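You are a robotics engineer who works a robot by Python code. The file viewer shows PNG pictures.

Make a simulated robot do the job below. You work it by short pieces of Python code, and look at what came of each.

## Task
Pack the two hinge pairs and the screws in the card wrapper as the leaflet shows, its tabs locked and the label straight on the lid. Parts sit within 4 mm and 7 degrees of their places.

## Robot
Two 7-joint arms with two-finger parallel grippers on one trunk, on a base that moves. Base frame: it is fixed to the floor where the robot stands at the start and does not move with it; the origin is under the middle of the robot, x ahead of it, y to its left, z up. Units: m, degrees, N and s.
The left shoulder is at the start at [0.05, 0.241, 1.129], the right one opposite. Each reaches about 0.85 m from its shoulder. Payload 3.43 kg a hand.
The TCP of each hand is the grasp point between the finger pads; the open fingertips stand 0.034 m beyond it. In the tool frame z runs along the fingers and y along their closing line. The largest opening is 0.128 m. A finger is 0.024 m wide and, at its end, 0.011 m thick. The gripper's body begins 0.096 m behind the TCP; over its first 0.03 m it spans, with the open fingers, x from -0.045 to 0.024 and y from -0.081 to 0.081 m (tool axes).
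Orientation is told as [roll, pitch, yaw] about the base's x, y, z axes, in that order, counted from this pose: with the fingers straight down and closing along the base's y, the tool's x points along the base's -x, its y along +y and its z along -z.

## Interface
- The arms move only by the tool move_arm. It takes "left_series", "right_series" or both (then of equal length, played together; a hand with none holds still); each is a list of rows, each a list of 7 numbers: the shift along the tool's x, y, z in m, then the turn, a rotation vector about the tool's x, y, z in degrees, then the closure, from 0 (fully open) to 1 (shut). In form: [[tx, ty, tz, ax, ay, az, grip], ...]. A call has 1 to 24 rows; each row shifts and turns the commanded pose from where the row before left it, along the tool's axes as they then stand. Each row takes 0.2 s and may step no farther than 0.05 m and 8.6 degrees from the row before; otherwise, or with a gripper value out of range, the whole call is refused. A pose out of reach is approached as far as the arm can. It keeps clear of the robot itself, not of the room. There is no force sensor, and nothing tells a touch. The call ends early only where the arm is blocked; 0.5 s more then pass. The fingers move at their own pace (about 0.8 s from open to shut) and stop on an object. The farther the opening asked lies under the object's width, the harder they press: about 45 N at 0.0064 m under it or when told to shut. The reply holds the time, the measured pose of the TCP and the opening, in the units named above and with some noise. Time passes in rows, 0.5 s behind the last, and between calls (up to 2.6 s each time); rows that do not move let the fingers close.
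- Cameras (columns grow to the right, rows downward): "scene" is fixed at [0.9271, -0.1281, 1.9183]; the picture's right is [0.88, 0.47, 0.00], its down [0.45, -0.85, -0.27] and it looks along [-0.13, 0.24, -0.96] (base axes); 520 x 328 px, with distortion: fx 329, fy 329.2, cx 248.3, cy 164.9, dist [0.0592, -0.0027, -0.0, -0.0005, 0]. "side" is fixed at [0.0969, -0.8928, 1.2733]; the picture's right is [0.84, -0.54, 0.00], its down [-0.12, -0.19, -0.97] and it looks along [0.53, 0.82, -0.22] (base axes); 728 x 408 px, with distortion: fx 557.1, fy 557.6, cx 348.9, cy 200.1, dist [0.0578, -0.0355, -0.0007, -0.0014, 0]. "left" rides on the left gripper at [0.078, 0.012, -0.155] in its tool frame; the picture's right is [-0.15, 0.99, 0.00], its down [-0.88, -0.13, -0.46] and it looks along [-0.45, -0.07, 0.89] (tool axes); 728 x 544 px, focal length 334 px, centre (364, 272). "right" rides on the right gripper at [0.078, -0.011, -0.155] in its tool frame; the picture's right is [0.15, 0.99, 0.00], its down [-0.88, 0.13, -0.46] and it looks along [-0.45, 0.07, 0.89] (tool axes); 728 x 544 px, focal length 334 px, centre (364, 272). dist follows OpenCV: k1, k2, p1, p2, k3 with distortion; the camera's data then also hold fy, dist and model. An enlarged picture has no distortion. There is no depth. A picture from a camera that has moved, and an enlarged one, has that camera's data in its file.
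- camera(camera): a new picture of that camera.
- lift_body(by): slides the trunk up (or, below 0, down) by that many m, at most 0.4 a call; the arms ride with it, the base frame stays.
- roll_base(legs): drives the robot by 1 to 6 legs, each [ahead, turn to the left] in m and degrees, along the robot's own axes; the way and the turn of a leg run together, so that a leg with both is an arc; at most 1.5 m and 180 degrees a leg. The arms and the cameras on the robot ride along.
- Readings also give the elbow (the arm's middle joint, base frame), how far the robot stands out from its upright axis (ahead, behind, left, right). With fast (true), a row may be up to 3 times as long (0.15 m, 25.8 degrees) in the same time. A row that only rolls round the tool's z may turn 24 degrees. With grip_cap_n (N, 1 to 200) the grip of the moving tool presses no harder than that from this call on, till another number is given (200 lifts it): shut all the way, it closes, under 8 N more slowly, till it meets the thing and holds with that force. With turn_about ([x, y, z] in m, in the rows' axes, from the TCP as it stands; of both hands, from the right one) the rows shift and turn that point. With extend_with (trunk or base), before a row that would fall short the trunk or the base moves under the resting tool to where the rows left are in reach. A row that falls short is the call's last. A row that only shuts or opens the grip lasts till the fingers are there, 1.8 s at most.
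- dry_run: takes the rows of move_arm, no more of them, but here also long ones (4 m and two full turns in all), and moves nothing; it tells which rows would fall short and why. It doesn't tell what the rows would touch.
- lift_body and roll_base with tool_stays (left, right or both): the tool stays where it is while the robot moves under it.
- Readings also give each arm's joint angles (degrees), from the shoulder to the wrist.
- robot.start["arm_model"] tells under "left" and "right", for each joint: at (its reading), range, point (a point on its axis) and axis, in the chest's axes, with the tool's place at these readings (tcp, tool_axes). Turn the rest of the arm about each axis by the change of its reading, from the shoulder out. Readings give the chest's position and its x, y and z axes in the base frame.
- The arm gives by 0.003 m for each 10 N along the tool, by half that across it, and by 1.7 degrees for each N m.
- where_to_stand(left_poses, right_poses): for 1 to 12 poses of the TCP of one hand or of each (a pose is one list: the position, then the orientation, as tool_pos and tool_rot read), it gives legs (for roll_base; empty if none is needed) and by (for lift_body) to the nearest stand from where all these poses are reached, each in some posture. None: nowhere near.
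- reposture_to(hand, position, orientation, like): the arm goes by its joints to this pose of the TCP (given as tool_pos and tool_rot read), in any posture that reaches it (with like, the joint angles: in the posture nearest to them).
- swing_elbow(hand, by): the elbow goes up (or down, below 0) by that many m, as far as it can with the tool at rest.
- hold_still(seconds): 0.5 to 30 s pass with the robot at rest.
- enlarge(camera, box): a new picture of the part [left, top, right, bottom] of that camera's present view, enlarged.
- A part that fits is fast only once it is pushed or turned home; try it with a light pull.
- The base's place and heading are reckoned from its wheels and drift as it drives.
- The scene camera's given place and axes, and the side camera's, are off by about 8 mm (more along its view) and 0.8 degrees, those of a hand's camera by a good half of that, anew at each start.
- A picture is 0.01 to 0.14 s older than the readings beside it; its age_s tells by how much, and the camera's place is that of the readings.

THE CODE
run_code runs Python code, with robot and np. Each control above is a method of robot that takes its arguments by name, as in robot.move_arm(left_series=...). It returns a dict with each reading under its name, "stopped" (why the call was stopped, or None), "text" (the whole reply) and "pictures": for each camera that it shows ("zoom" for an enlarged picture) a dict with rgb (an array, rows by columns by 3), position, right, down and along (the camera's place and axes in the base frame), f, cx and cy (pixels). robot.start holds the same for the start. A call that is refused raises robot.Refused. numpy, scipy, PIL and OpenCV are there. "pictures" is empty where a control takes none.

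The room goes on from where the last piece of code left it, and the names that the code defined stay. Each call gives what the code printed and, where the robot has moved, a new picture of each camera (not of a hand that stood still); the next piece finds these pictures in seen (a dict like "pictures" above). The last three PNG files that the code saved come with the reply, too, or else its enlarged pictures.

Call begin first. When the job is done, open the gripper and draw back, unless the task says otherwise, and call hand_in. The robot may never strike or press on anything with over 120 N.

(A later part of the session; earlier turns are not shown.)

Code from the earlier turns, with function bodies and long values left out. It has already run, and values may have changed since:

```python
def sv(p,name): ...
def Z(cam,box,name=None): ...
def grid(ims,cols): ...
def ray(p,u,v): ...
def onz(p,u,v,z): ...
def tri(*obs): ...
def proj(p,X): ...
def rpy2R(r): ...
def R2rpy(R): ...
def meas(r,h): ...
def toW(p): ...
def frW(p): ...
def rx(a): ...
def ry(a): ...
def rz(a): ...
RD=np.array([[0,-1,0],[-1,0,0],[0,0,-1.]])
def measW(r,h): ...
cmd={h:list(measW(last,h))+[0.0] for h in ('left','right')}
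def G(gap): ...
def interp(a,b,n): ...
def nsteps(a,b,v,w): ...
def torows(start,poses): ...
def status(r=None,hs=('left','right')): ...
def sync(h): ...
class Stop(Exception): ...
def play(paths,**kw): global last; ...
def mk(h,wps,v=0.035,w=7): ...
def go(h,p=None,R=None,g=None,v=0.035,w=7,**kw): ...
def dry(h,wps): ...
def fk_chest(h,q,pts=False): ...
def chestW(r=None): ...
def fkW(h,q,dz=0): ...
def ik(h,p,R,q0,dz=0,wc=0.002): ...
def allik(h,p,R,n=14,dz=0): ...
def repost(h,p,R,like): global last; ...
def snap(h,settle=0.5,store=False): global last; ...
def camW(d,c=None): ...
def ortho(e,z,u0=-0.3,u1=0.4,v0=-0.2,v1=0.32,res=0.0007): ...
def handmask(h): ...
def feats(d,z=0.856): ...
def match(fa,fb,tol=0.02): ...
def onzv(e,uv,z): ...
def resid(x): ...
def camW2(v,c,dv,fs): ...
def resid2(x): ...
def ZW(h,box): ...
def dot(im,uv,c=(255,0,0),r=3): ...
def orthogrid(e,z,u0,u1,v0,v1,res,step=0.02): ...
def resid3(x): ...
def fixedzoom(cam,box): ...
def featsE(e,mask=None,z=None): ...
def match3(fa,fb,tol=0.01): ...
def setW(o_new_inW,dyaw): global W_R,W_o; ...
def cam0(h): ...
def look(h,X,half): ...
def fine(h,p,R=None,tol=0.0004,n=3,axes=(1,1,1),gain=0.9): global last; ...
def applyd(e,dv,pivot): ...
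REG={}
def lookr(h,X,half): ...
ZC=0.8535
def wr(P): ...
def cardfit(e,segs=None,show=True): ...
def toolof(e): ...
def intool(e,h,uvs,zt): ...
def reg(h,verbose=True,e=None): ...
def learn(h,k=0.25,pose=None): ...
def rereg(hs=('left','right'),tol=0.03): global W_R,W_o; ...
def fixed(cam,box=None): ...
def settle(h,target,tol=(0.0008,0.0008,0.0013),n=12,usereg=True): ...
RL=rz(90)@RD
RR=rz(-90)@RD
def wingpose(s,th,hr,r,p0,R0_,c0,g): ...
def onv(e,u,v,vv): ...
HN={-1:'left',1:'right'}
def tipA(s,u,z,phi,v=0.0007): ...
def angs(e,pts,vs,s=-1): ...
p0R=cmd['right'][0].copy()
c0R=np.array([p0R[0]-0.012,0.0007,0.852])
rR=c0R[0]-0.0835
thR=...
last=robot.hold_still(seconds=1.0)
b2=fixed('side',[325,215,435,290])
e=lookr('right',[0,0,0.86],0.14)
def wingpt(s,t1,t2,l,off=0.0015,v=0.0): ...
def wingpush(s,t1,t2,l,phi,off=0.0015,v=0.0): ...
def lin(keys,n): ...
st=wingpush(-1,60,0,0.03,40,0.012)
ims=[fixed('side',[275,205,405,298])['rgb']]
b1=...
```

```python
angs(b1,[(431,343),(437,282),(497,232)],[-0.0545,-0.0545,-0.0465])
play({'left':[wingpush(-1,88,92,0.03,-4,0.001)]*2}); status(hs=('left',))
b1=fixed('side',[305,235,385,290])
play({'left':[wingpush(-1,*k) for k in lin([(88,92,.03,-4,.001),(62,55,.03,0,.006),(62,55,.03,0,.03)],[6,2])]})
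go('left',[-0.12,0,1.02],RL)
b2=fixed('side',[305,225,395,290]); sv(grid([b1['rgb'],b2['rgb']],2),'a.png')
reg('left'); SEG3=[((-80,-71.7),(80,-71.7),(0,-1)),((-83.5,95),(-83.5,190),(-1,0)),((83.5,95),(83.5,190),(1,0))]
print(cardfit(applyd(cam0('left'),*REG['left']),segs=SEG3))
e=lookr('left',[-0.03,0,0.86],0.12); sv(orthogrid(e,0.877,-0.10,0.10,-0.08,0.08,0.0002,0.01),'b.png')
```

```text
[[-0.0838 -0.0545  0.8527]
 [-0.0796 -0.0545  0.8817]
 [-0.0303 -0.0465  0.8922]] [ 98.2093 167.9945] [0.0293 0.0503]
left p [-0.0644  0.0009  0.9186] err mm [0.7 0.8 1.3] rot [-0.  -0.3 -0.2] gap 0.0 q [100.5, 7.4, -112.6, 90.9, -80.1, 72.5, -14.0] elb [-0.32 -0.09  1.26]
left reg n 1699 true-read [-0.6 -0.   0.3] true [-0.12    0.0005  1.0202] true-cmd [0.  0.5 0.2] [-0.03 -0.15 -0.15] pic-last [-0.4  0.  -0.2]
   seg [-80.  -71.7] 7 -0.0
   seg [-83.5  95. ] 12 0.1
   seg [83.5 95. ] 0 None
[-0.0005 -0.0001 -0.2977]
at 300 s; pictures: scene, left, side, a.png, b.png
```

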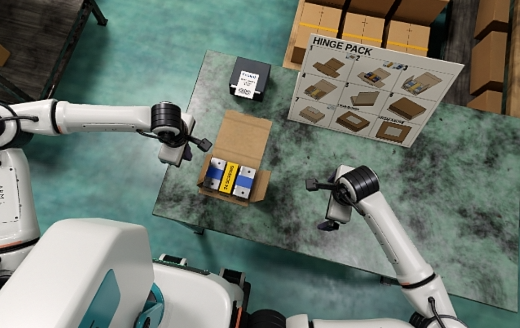

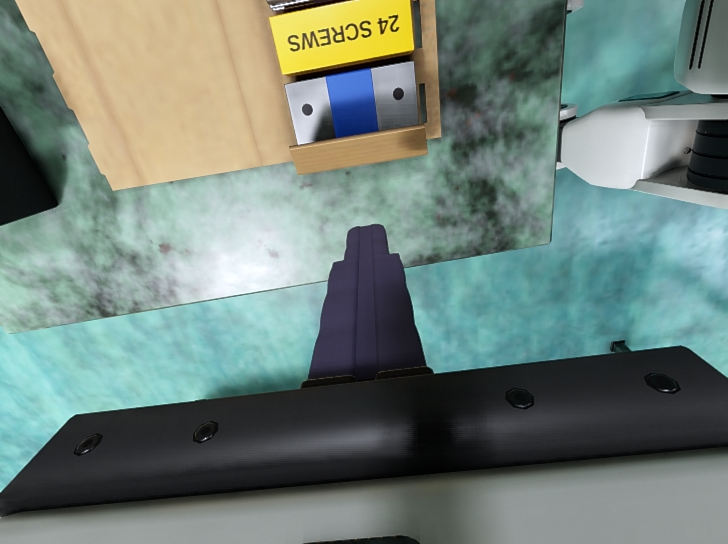

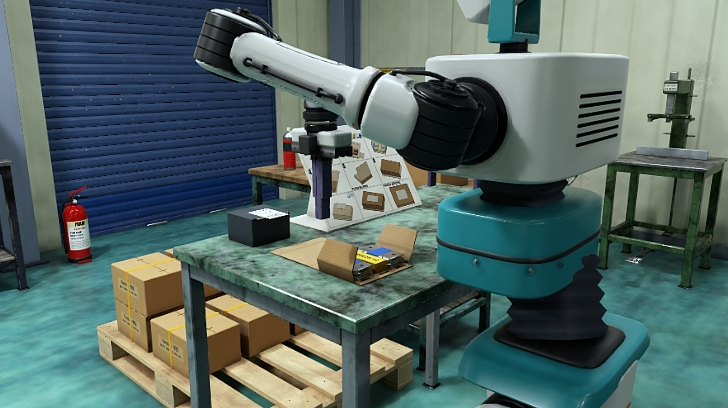

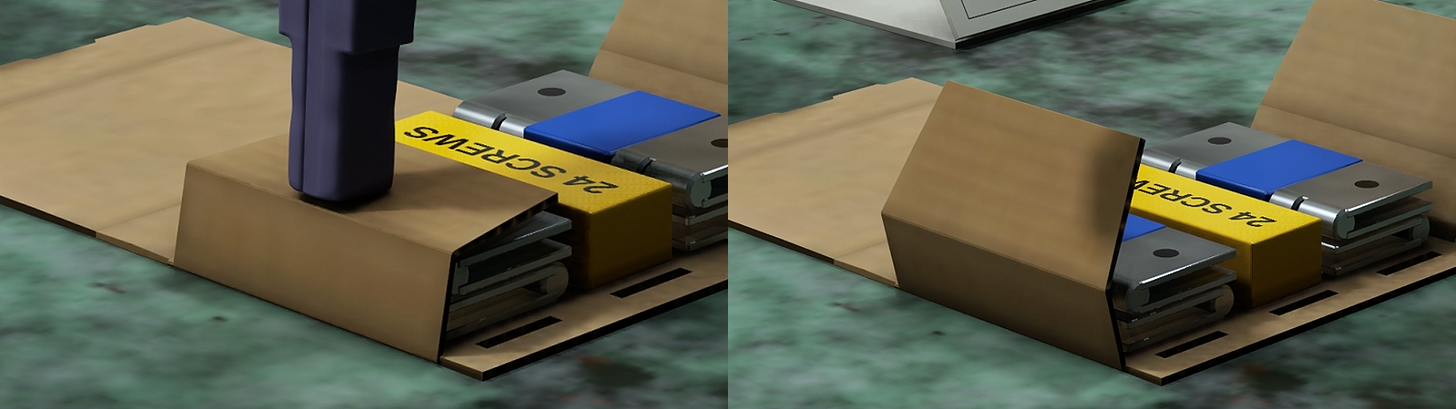

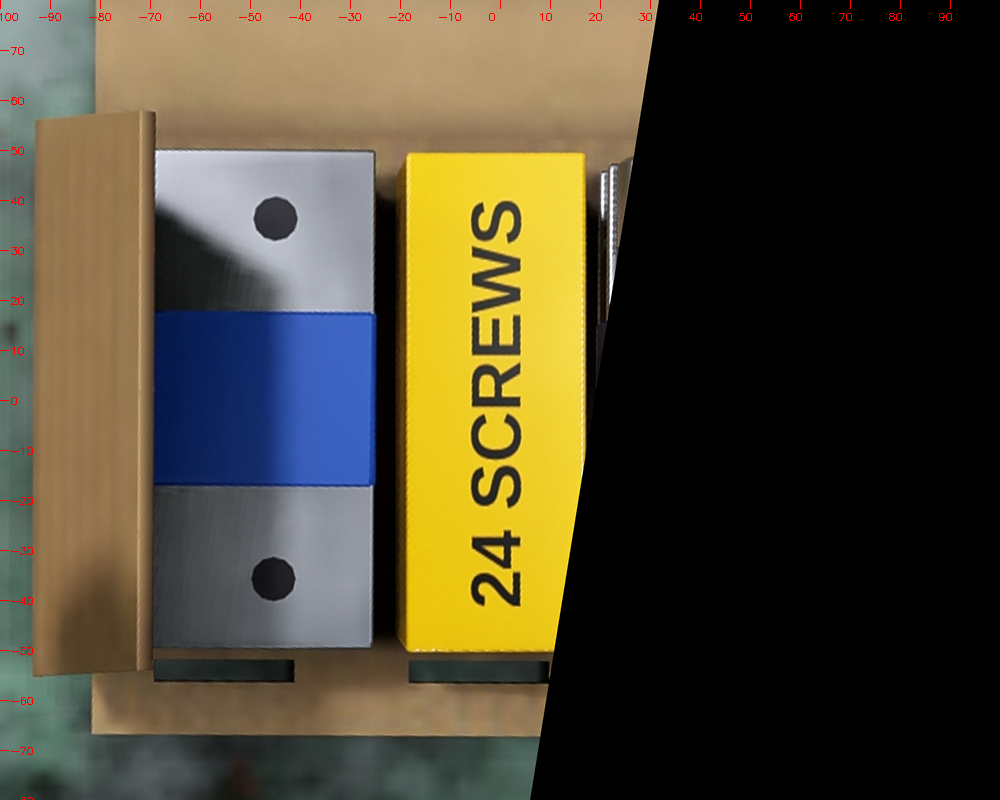

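```python
angs(b1,[(174,262),(187,163)],[0.055,0.055]); angs(b1,[(439,360),(451,252),(556,193)],[-0.0545,-0.0545,-0.0465])
angs(b2,[(170,287),(153,214),(218,82)],[0.055,0.055,0.047])
go('left',[-0.3,-0.02,1.02])
go('right',g=1.0,grip_cap_n=20)
st=wingpush(1,58,0,0.03,40,0.012)
go('right',st[0]+[0.03,0,0.04],st[1]); learn('right',0.3); go('right',st[0],v=0.015); status(hs=('right',))
ims=[]
for keys,n in [([(58,0,.03,40,.012),(58,0,.03,40,.0015),(92,17,.03,35,.0015)],[2,6]),([(92,17,.03,35,.0015),(92,50,.03,20,.0015)],[5]),([(92,50,.03,20,.0015),(88,92,.03,-4,.001)],[7])]:
    play({'right':[wingpush(1,*k) for k in lin(keys,n)]}); status(hs=('right',)); b1=fixed('side',[335,220,435,285]); ims.append(b1['rgb'])
play({'right':[wingpush(1,*k) for k in lin([(88,92,.03,-4,.001),(62,55,.03,0,.006),(62,55,.03,0,.03)],[6,2])]})
go('right',[0.12,0,1.02],RR)
b2=fixed('side',[335,220,435,285]); ims.append(b2['rgb']); sv(grid(ims,2),'a.png')
reg('right'); print(cardfit(applyd(cam0('right'),*REG['right']),segs=SEG3))
e=lookr('right',[0.03,0,0.86],0.12); sv(orthogrid(e,0.877,-0.10,0.10,-0.08,0.08,0.0002,0.01),'b.png')
e=lookr('right',[0.03,0.16,0.853],0.14); sv(orthogrid(e,ZC,-0.10,0.10,0.04,0.26,0.00025,0.01),'c.png')
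```

```text
[[-0.0845  0.055   0.8528]
 [-0.0786  0.055   0.882 ]] [101.3744] [0.0297]
[[-0.0844 -0.0545  0.8522]
 [-0.0795 -0.0545  0.8823]
 [-0.0288 -0.0465  0.8848]] [ 99.2495 177.194 ] [0.0305 0.0508]
[[-0.0853  0.055   0.8521]
 [-0.0924  0.055   0.8805]
 [-0.0684  0.047   0.9243]] [ 76.0019 118.6744] [0.0293 0.0499]
right p [ 0.1569 -0.0005  0.9145] err mm [ 0.5  0.2 -0. ] rot [-0.   0.1  0.3] gap 0.0 q [93.1, 69.6, -115.7, 107.2, -54.8, 46.8, -71.5] elb [ 0.48 -0.22  1.21]
right p [ 0.1045 -0.0003  0.9328] err mm [0.9 0.2 1.4] rot [-0.1  0.3 -0.2] gap 0.0 q [98.9, 61.3, -118.0, 112.0, -64.1, 44.0, -52.8] elb [ 0.46 -0.18  1.23]
right p [0.0825 0.0007 0.9292] err mm [-0.2  1.1  0.1] rot [-0.3  0.1 -0.1] gap 0.0 q [106.0, 47.8, -122.0, 113.1, -76.6, 49.8, -30.3] elb [ 0.41 -0.13  1.26]
right p [ 0.0655 -0.0008  0.9186] err mm [ 1.3 -0.5  1.3] rot [-0.2  0.4 -0.2] gap 0.0 q [109.3, 24.6, -125.4, 106.4, -79.7, 63.5, -12.7] elb [ 0.3  -0.08  1.3 ]
right reg n 2268 true-read [-1.5 -0.9 -0.9] true [0.1199 0.0003 1.0209] true-cmd [-0.1  0.3  0.9] [-0.03  0.1  -0.18] pic-last [1.9 1.5 1.3]
   seg [-80.  -71.7] 8 0.0
   seg [-83.5  95. ] 0 None
   seg [83.5 95. ] 12 0.1
[-0.0003 -0.0001 -0.2906]
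at 319 s; pictures: scene, right, left, side, a.png, b.png, c.png
```

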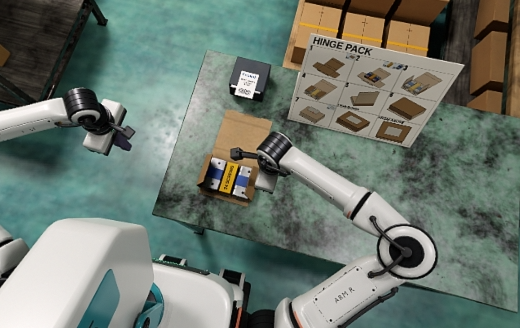

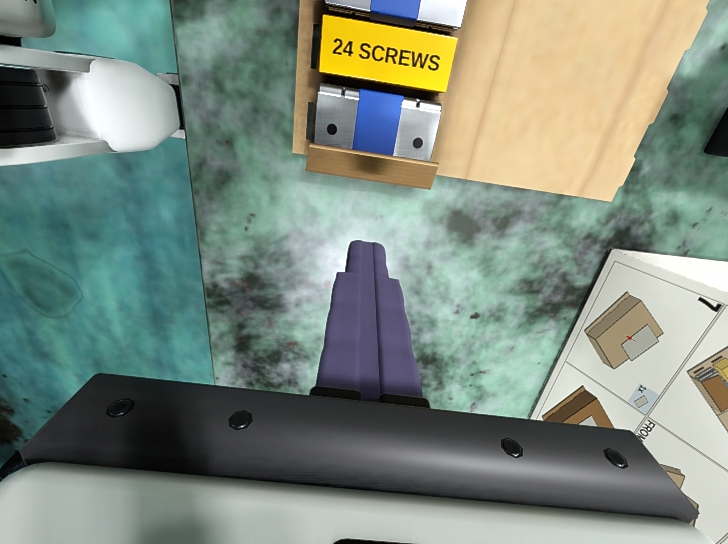

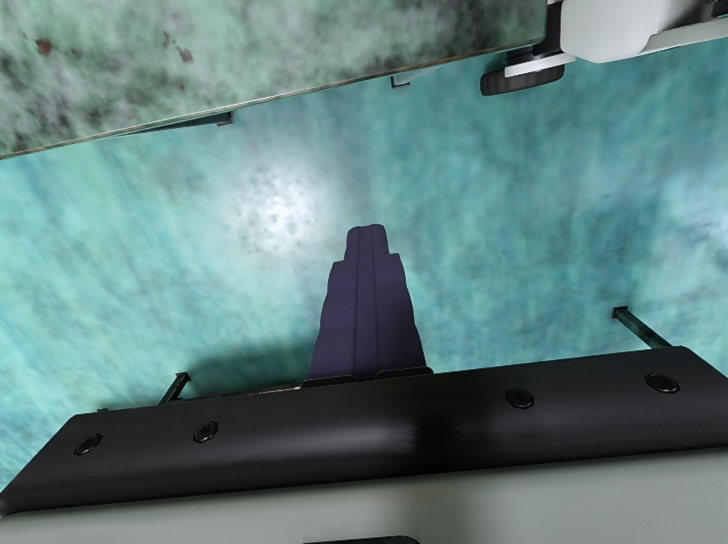

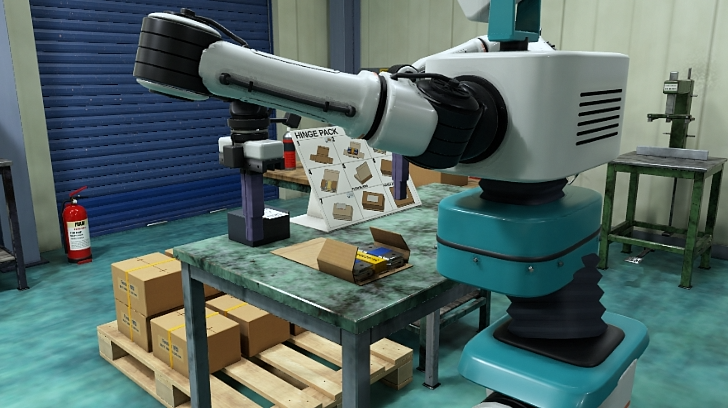

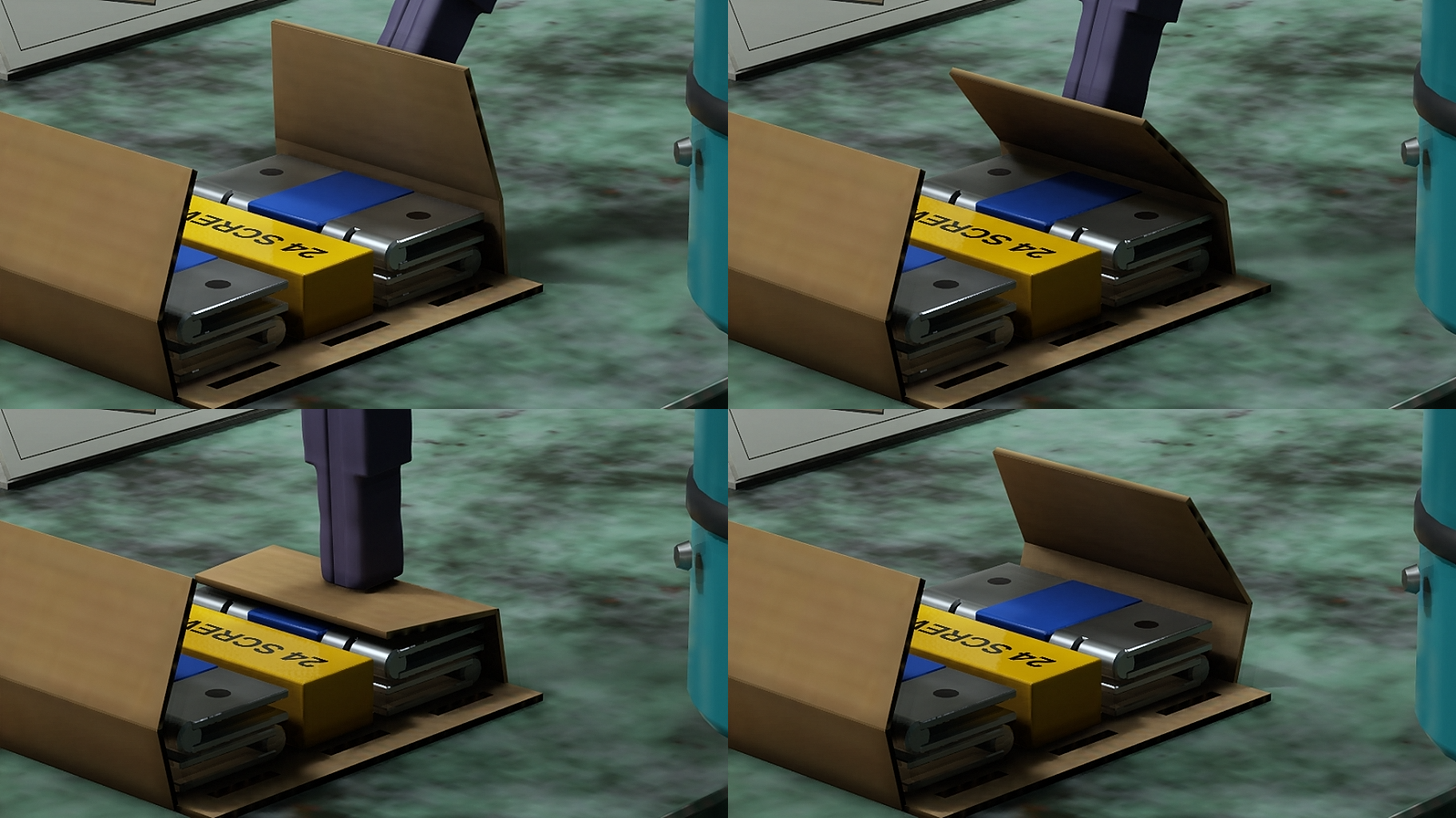

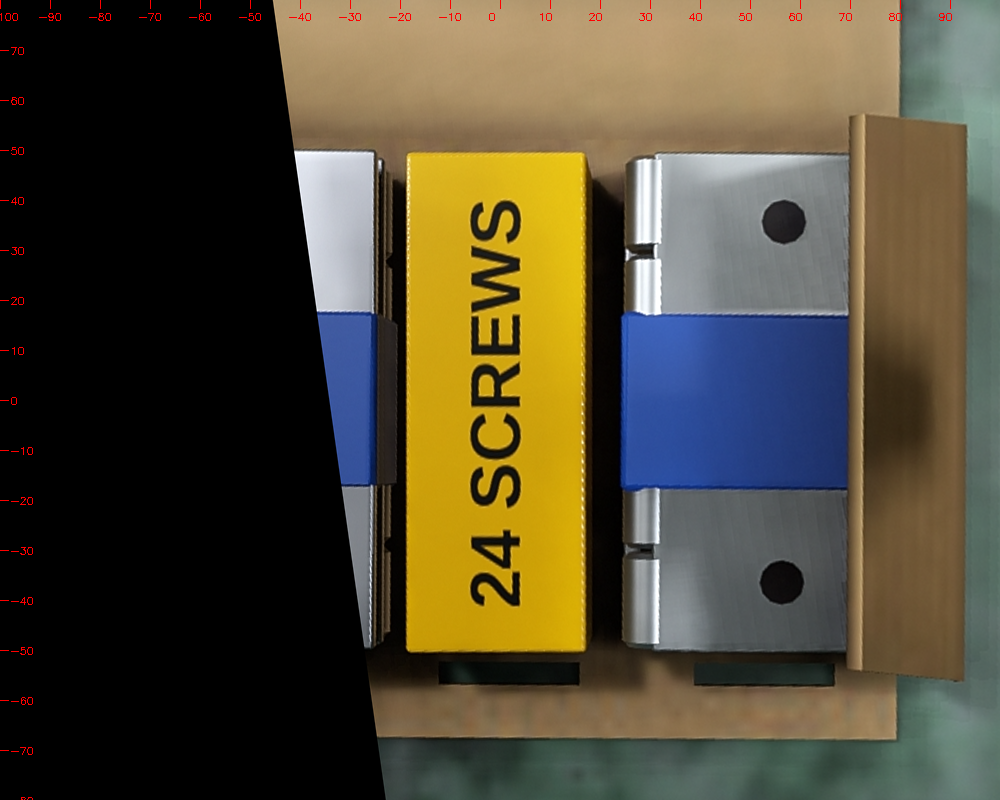

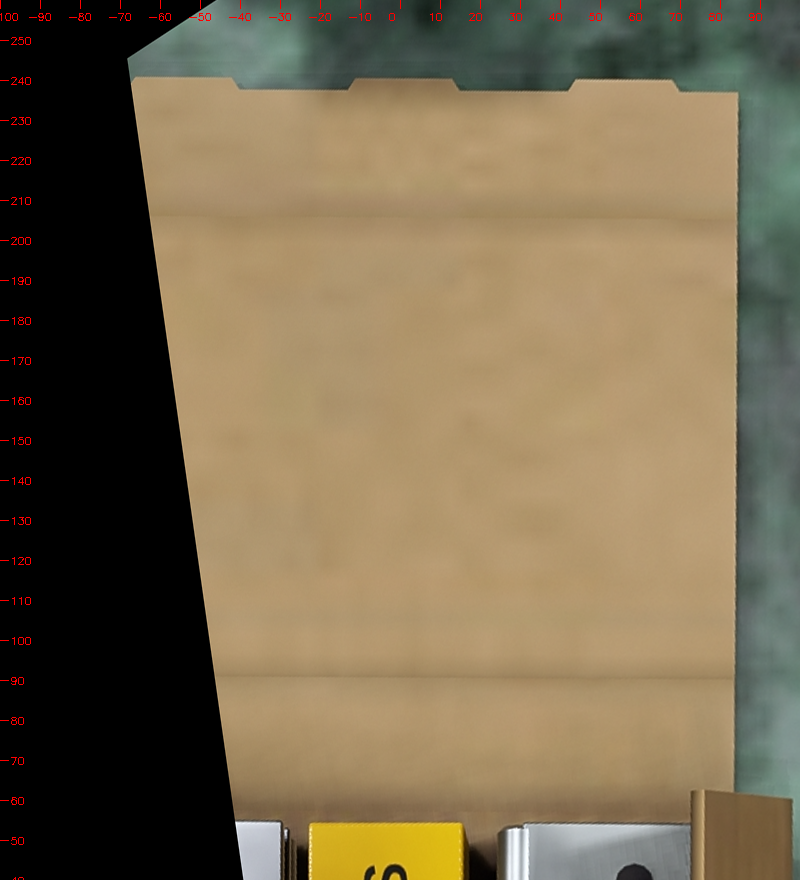

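```python
RLo=rz(270)@RD; RRo=rz(-270)@RD
def lidpinch(s,th,hr,r,sq,dz=0.0):
    R=rx(hr)@(RLo if s<0 else RRo)
    c=wr([s*(0.0835-sq),0.0573+r*np.cos(np.radians(th)),0.852+r*np.sin(np.radians(th))+dz])[0]
    return (c-R@np.array([-0.012,0,0.0328]),R,1.0)
hrf=lambda t:min(t,35+0.25*(t-35))
wl=[([-0.2,0.0,1.03],rz(180)@RD),([-0.15,0.12,1.0],RLo),([-0.105,0.15,0.93],None)]
wrr=[([0.2,0.0,1.03],rz(-180)@RD),([0.16,0.1,1.0],RRo),([0.105,0.15,0.93],None)]
print(dry('left',wl+[lidpinch(-1,t,hrf(t),0.093,0.003)[:2] for t in (0,20,40,60,90)]))
print(dry('right',wrr+[lidpinch(1,t,hrf(t),0.093,0.003)[:2] for t in (0,20,40,60,90)]))
play({'right':mk('right',wrr,w=8)}); play({'left':mk('left',wl,w=8)}); status()
for h in('left','right'): learn(h,0.5,reg(h))
rows={h+'_series':torows(cmd[h],[lidpinch(s,t,hrf(t),0.093,0.003) for t in (0,20,40,60,90)]) for s,h in HN.items()}
print(robot.dry_run(**rows)['text'])
```

```text
every row is in reach
every row is in reach
left p [-0.105   0.1486  0.9284] err mm [-0.  -1.4 -1.6] rot [-0.2 -0.2 -0.1] gap 0.0 q [99.7, -0.9, -123.9, 49.9, -59.1, 71.7, 129.1] elb [-0.28 -0.08  1.25]
right p [0.1064 0.1514 0.93  ] err mm [1.4 1.4 0. ] rot [-0.   0.3  0.1] gap 0.0 q [102.9, 22.4, -122.4, 70.0, -68.0, 69.3, 133.4] elb [ 0.29 -0.07  1.27]
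left reg n 1097 true-read [-0.7  0.6 -0.9] true [-0.1073  0.1501  0.9289] true-cmd [-2.3  0.1 -1.1] [-0.14 -0.24 -0.15] pic-last [-1.6  0.9  1.4]
right reg n 1052 true-read [-1.3  0.2 -0.8] true [0.104  0.1497 0.9288] true-cmd [-1.  -0.3 -1.2] [-0.01  0.22  0.12] pic-last [-1.1 -1.9 -0.4]
every row is in reach
at 332 s; pictures: scene, right, left, side
```

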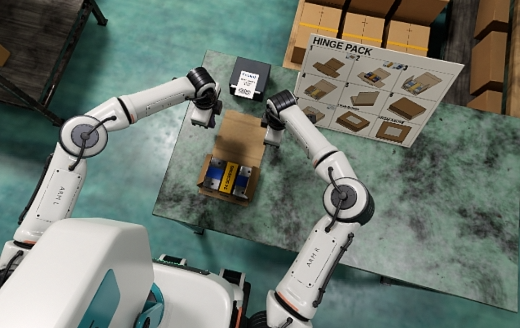

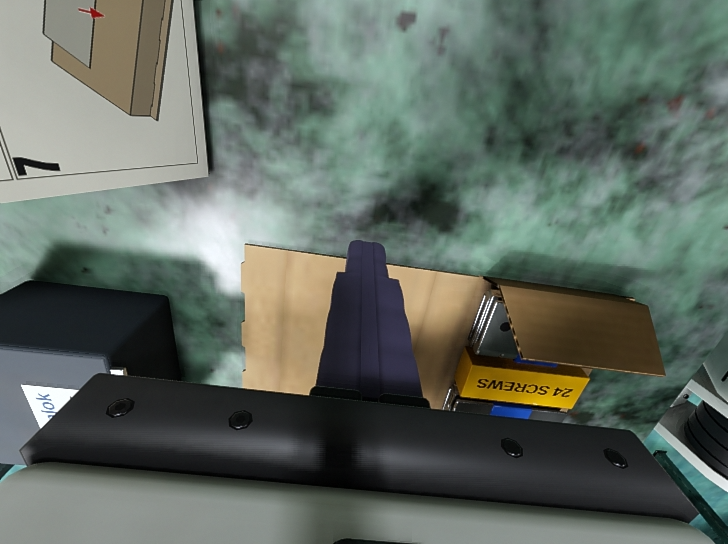

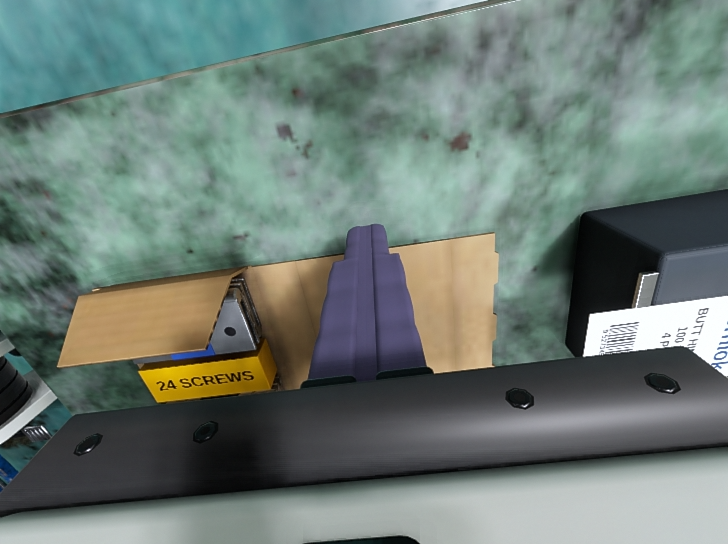

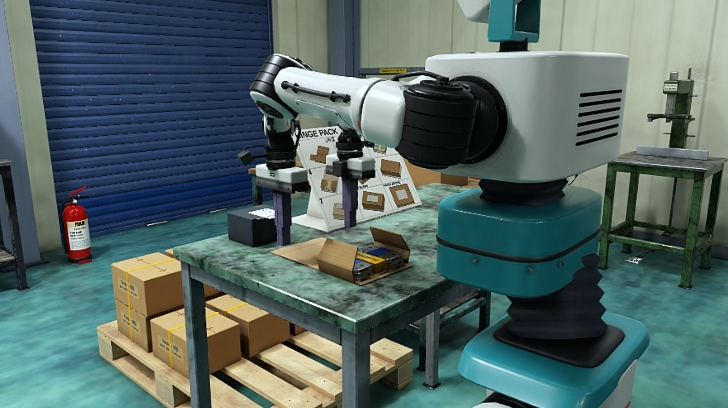

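```python
def both(keys,n):
    return play({h:[lidpinch(s,k[0],k[1],k[2],k[3],k[4]) for k in lin(keys,n)] for s,h in HN.items()})
both([(0,0,.093,-.009,.045),(0,0,.093,-.006,.008)],[3])
for h in('left','right'): learn(h,0.35,reg(h))
both([(0,0,.093,-.006,.008),(0,0,.093,-.005,-.0012)],[3]); status()
both([(0,0,.093,-.005,-.0012),(0,0,.093,.003,-.0012)],[4]); status()
for h in('left','right'): reg(h)
a=fixed('side',[255,215,385,290])
both([(0,0,.093,.003,-.0012),(10,10,.093,.003,0)],[5]); status()
b=fixed('side',[255,215,385,290]); sv(grid([a['rgb'],b['rgb']],2),'a.png')
```

```text
left reg n 381 true-read [-1.   1.1 -0.4] true [-0.1024  0.1515  0.8919] true-cmd [-1.2  0.9 -0.9] [-0.12 -0.26 -0.09] pic-last [-2.2 -0.8 -0.4]
right reg n 804 true-read [-1.9 -0.3 -0.5] true [0.1008 0.1488 0.8927] true-cmd [-1.  -0.9 -0.1] [-0.02  0.15  0.09] pic-last [-0.1 -0.8  0.4]
left p [-0.0985  0.1504  0.8832] err mm [ 1.6 -0.3 -0.4] rot [ 0.2  0.2 -0.2] gap 0.0 q [94.6, -3.2, -125.4, 46.7, -61.0, 68.3, 129.2] elb [-0.26 -0.08  1.22]
right p [0.1029 0.1494 0.8846] err mm [ 2.1 -0.3  1. ] rot [-0.   0.2  0.1] gap 0.0 q [98.1, 20.9, -123.4, 68.0, -69.9, 65.2, 133.7] elb [ 0.28 -0.06  1.24]
left p [-0.0925  0.1507  0.8837] err mm [-0.3  0.1  0.1] rot [0.2 0.6 0. ] gap 0.0 q [94.2, -4.5, -125.3, 45.2, -61.0, 69.1, 129.4] elb [-0.26 -0.08  1.22]
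right p [0.0962 0.1501 0.8837] err mm [3.4 0.3 0.1] rot [-0.1 -0.2  0.1] gap 0.0 q [97.8, 19.8, -123.2, 67.0, -69.8, 65.7, 134.0] elb [ 0.28 -0.06  1.24]
left reg n 407 true-read [-1.4  1.1  0.1] true [-0.0959  0.1504  0.8843] true-cmd [-3.8 -0.2  0.7] [0.22 0.63 0.  ] pic-last [-2.  -1.5  0.5]
right reg n 909 true-read [-2.6  0.6 -0.8] true [0.0946 0.1494 0.8841] true-cmd [ 1.8 -0.3  0.5] [-0.05 -0.1   0.04] pic-last [ 1.  -1.2  1.2]
left p [-0.0916  0.144   0.9007] err mm [0.6 0.6 0.2] rot [0.4 0.6 0.1] gap 0.0 q [101.6, 1.4, -127.2, 66.3, -71.9, 57.0, 145.7] elb [-0.29 -0.08  1.26]
right p [0.0968 0.1434 0.9003] err mm [ 4.   0.7 -0.2] rot [-0.  -0.1 -0.2] gap 0.0 q [104.4, 24.3, -127.6, 83.5, -81.0, 55.8, 148.7] elb [ 0.3  -0.07  1.27]
at 337 s; pictures: scene, right, left, side, a.png
```

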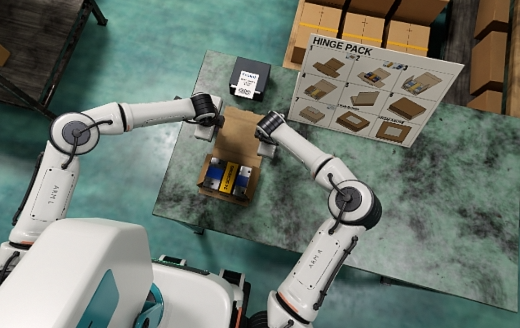

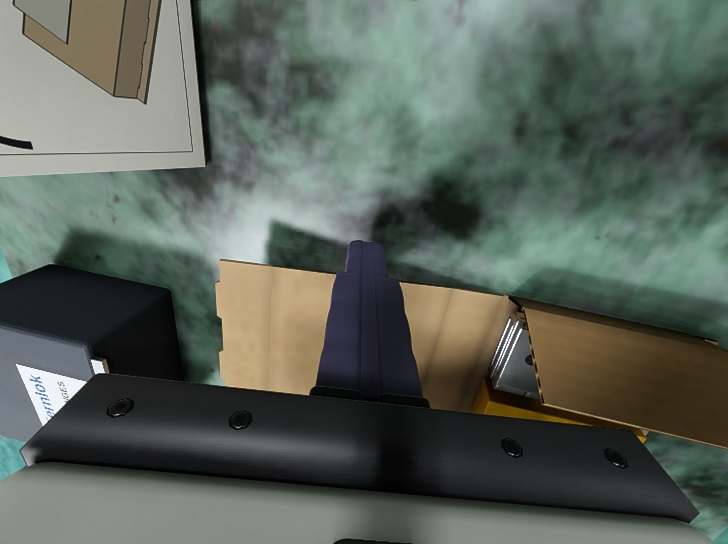

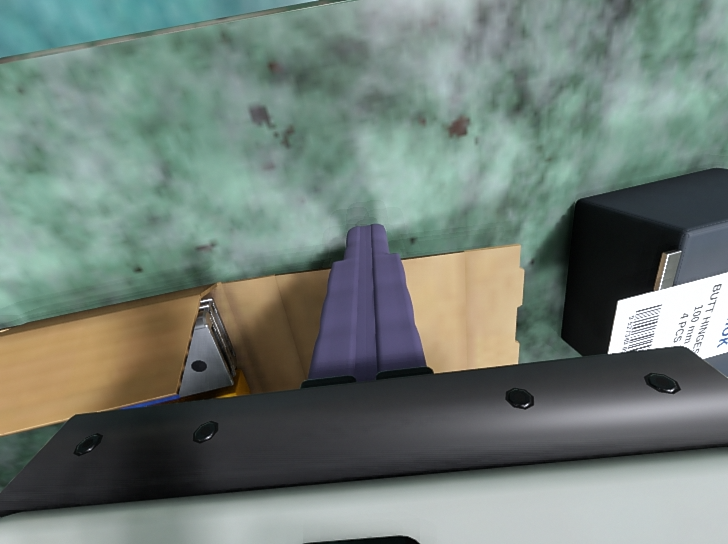

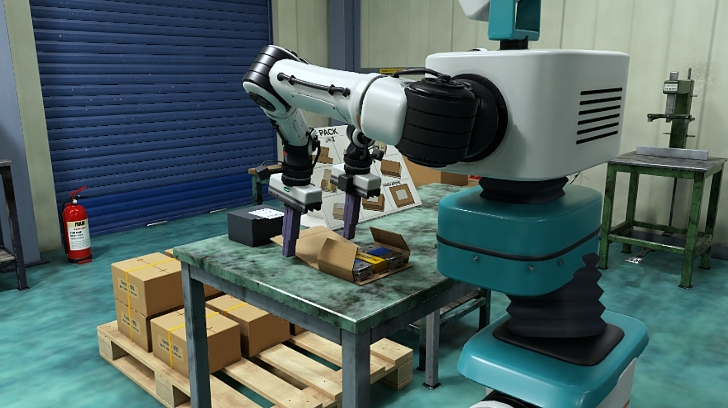

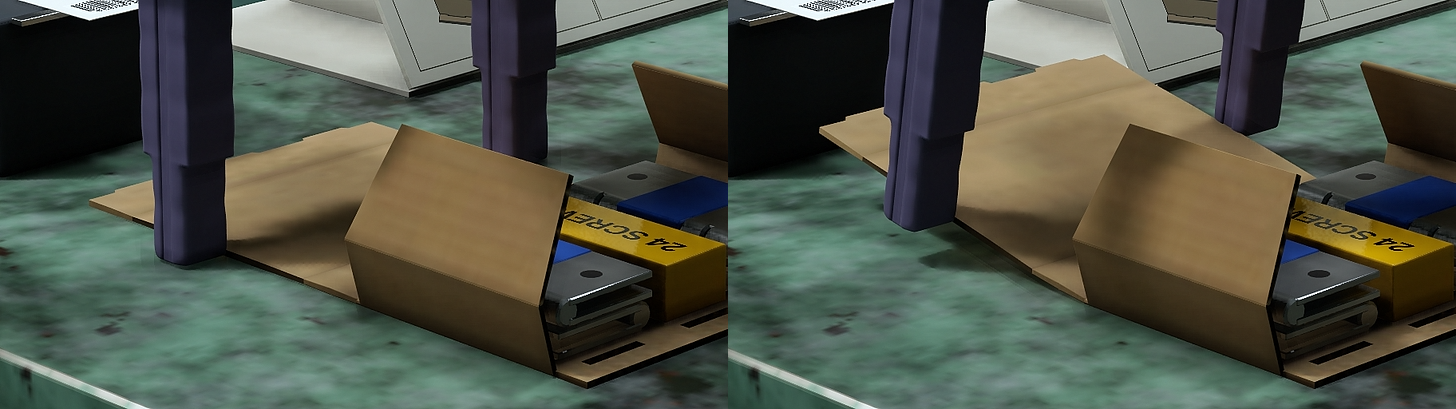

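```python
ims=[]; t0_=10
for t in (30,50,70,88):
    both([(t0_,hrf(t0_),.0928,.003,0),(t,hrf(t),.0928,.003,0)],[7]); t0_=t; status()
    b=fixed('side',[245,175,415,295]); ims.append(b['rgb'])
sv(grid(ims,2),'a.png')
```

```text
left p [-0.0896  0.1214  0.928 ] err mm [ 2.6 -0.2  1.2] rot [0.1 0.  0.1] gap 0.0 q [86.3, 17.5, -97.3, 95.1, -124.4, 75.4, 170.8] elb [-0.37 -0.09  1.18]
right p [0.0946 0.1206 0.9283] err mm [ 1.8 -0.1  1.5] rot [-0.   0.   0.1] gap 0.0 q [91.5, 39.4, -104.1, 109.4, -123.9, 70.8, 172.1] elb [ 0.37 -0.1   1.2 ]
left p [-0.0893  0.097   0.9503] err mm [3.1 0.3 1.6] rot [ 0.2  0.2 -0.1] gap 0.0 q [75.9, 20.3, -86.8, 107.3, -141.8, 87.5, 172.9] elb [-0.38 -0.11  1.13]
right p [0.0964 0.0967 0.9499] err mm [3.7 0.8 1.2] rot [-0.1 -0.   0. ] gap 0.0 q [75.3, 43.6, -86.2, 121.2, -140.7, 84.3, 172.6] elb [ 0.39 -0.12  1.14]
left p [-0.0895  0.066   0.9633] err mm [ 2.9 -0.6  0.4] rot [ 0.1 -0.1  0.1] gap 0.0 q [68.4, 20.9, -81.3, 116.8, -152.0, 96.3, 173.1] elb [-0.39 -0.12  1.09]
right p [0.0955 0.0657 0.9648] err mm [ 3.  -0.1  1.9] rot [-0.2  0.1 -0.3] gap 0.0 q [65.0, 43.9, -77.0, 130.3, -150.2, 93.4, 172.5] elb [ 0.39 -0.13  1.1 ]
left p [-0.0903  0.0359  0.9674] err mm [ 2.3 -0.4  0.8] rot [-0.   0.2 -0.1] gap 0.0 q [61.3, 20.4, -79.6, 123.9, -162.5, 103.0, 172.1] elb [-0.39 -0.14  1.06]
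right p [0.0969 0.0359 0.967 ] err mm [4.5 0.3 0.4] rot [-0.1  0.1 -0.1] gap 0.0 q [56.6, 43.8, -74.1, 137.9, -161.1, 99.1, 172.6] elb [ 0.39 -0.15  1.07]
at 344 s; pictures: scene, right, left, side, a.png
```

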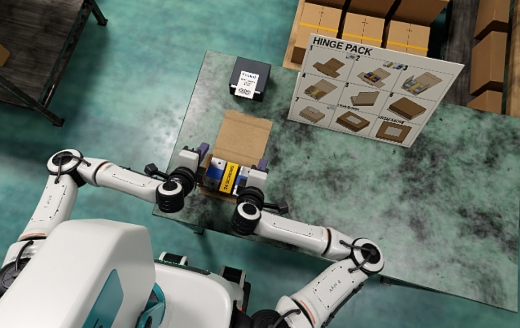

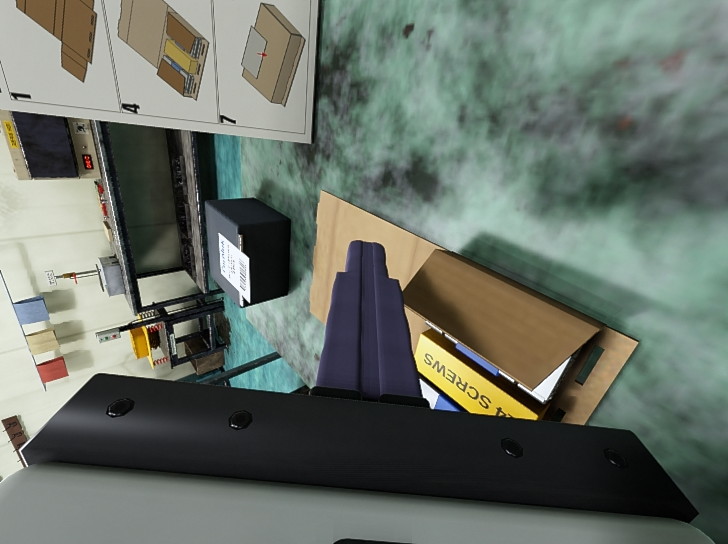

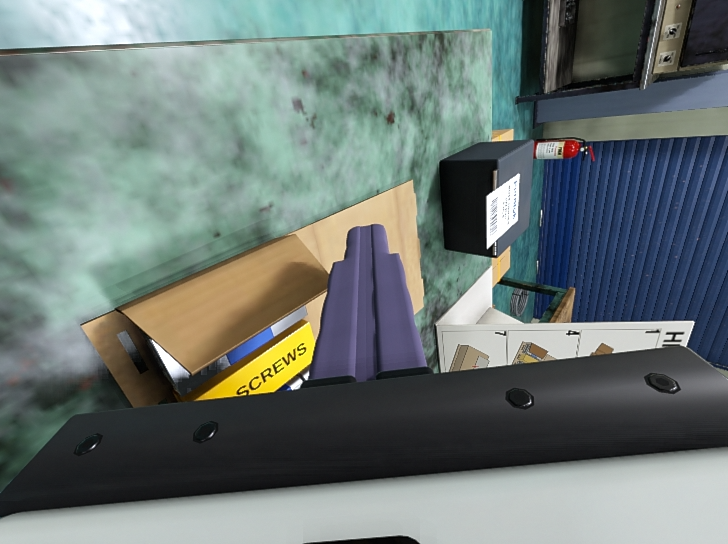

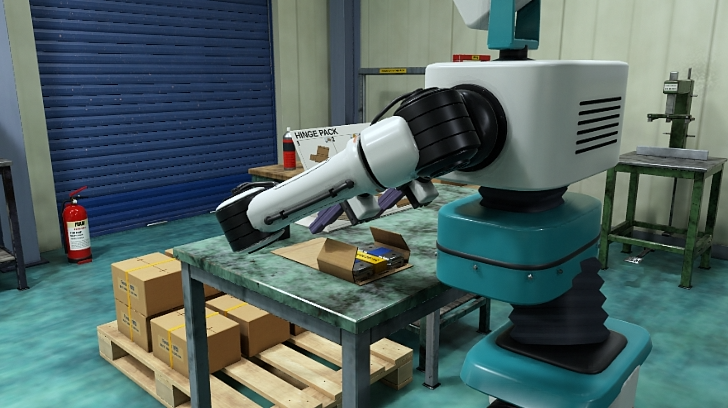

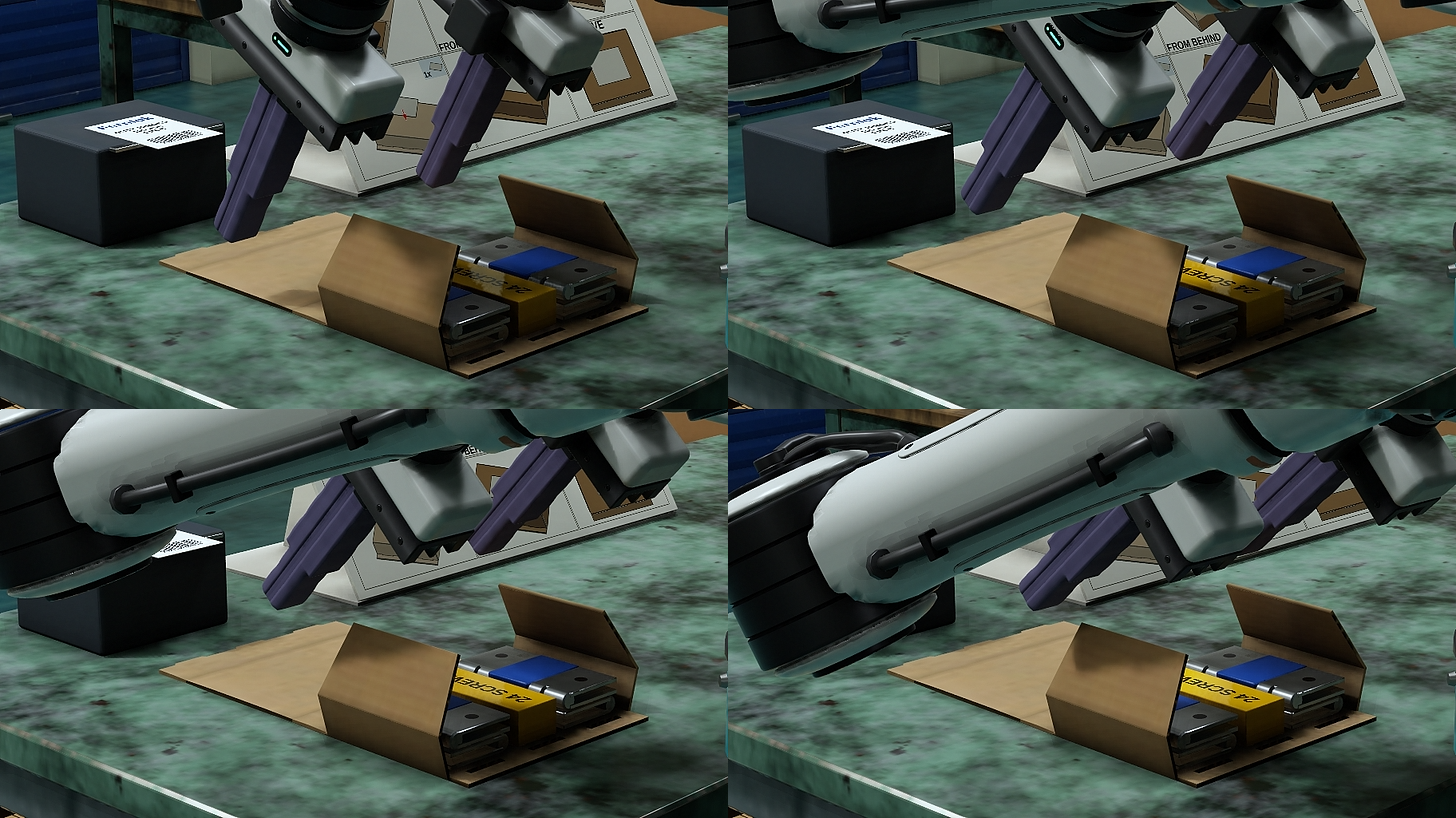

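```python
both([(88,hrf(88),.0928,.003,0),(80,40,.10,-.015,0.01),(40,15,.10,-.015,0.015),(0,0,.093,-.012,.05)],[3,6,6]); status()
for h,p in(('left',[-0.11,0.12,1.0]),):
    pass
ws=[]
for h in('left','right'):
    learn(h,0.4,reg(h)); ws.append(cardfit(applyd(cam0(h),*REG[h]),segs=[((-83.5,95),(-83.5,230),(-1,0)),((83.5,95),(83.5,230),(1,0)),((-38,237.5),(-17,237.5),(0,1)),((17,237.5),(38,237.5),(0,1)),((-82,237.5),(-72,237.5),(0,1)),((72,237.5),(82,237.5),(0,1))]))
print(ws)
es=fixed('scene',[185,100,290,215]); b=fixed('side',[265,225,415,290])
im=es['rgb'].copy(); OUT=np.array([[-83.5,-71.7],[83.5,-71.7],[83.5,237.5],[-83.5,237.5]])/1000; OUT=np.c_[OUT,np.full(4,ZC)]; dot(im,proj(es,wr(OUT)))
im2=b['rgb'].copy(); dot(im2,proj(b,wr(OUT))); sv(grid([im,im2],2),'a.png')
```

```text
left p [-0.1049  0.15    0.9359] err mm [ 2.3 -0.6  1.1] rot [ 0.2  0.3 -0.1] gap 0.0 q [74.4, 0.7, -62.7, 50.6, -119.9, 99.8, 130.0] elb [-0.28 -0.09  1.13]
right p [0.1099 0.149  0.9368] err mm [ 2.1 -0.8  2. ] rot [-0.1 -0.1  0.1] gap 0.0 q [70.9, 24.4, -62.4, 70.7, -113.1, 101.8, 133.1] elb [ 0.3  -0.07  1.12]
left reg n 1128 true-read [-1.1  0.8  0.4] true [-0.1078  0.15    0.9354] true-cmd [-0.7 -0.7  0.6] [ 0.16  0.3  -0.01] pic-last [-1.8 -0.8 -0.9]
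   seg [-83.5  95. ] 9 -0.5
   seg [83.5 95. ] 0 None
   seg [-38.  237.5] 12 0.3
   seg [ 17.  237.5] 12 0.1
   seg [-82.  237.5] 12 0.6
   seg [ 72.  237.5] 0 None
right reg n 1196 true-read [-1.9 -0.5  0.8] true [0.1077 0.1479 0.9362] true-cmd [-0.2 -1.8  1.4] [-0.26  0.11  0.04] pic-last [-0.3 -0.6 -1.4]
   seg [-83.5  95. ] 0 None
   seg [83.5 95. ] 9 1.6
   seg [-38.  237.5] 12 0.3
   seg [ 17.  237.5] 12 0.2
   seg [-82.  237.5] 0 None
   seg [ 72.  237.5] 12 -0.4
[array([-0.0007,  0.0001, -0.5602]), array([ 0.    ,  0.0001, -0.6742])]
at 348 s; pictures: scene, right, left, side, a.png
```

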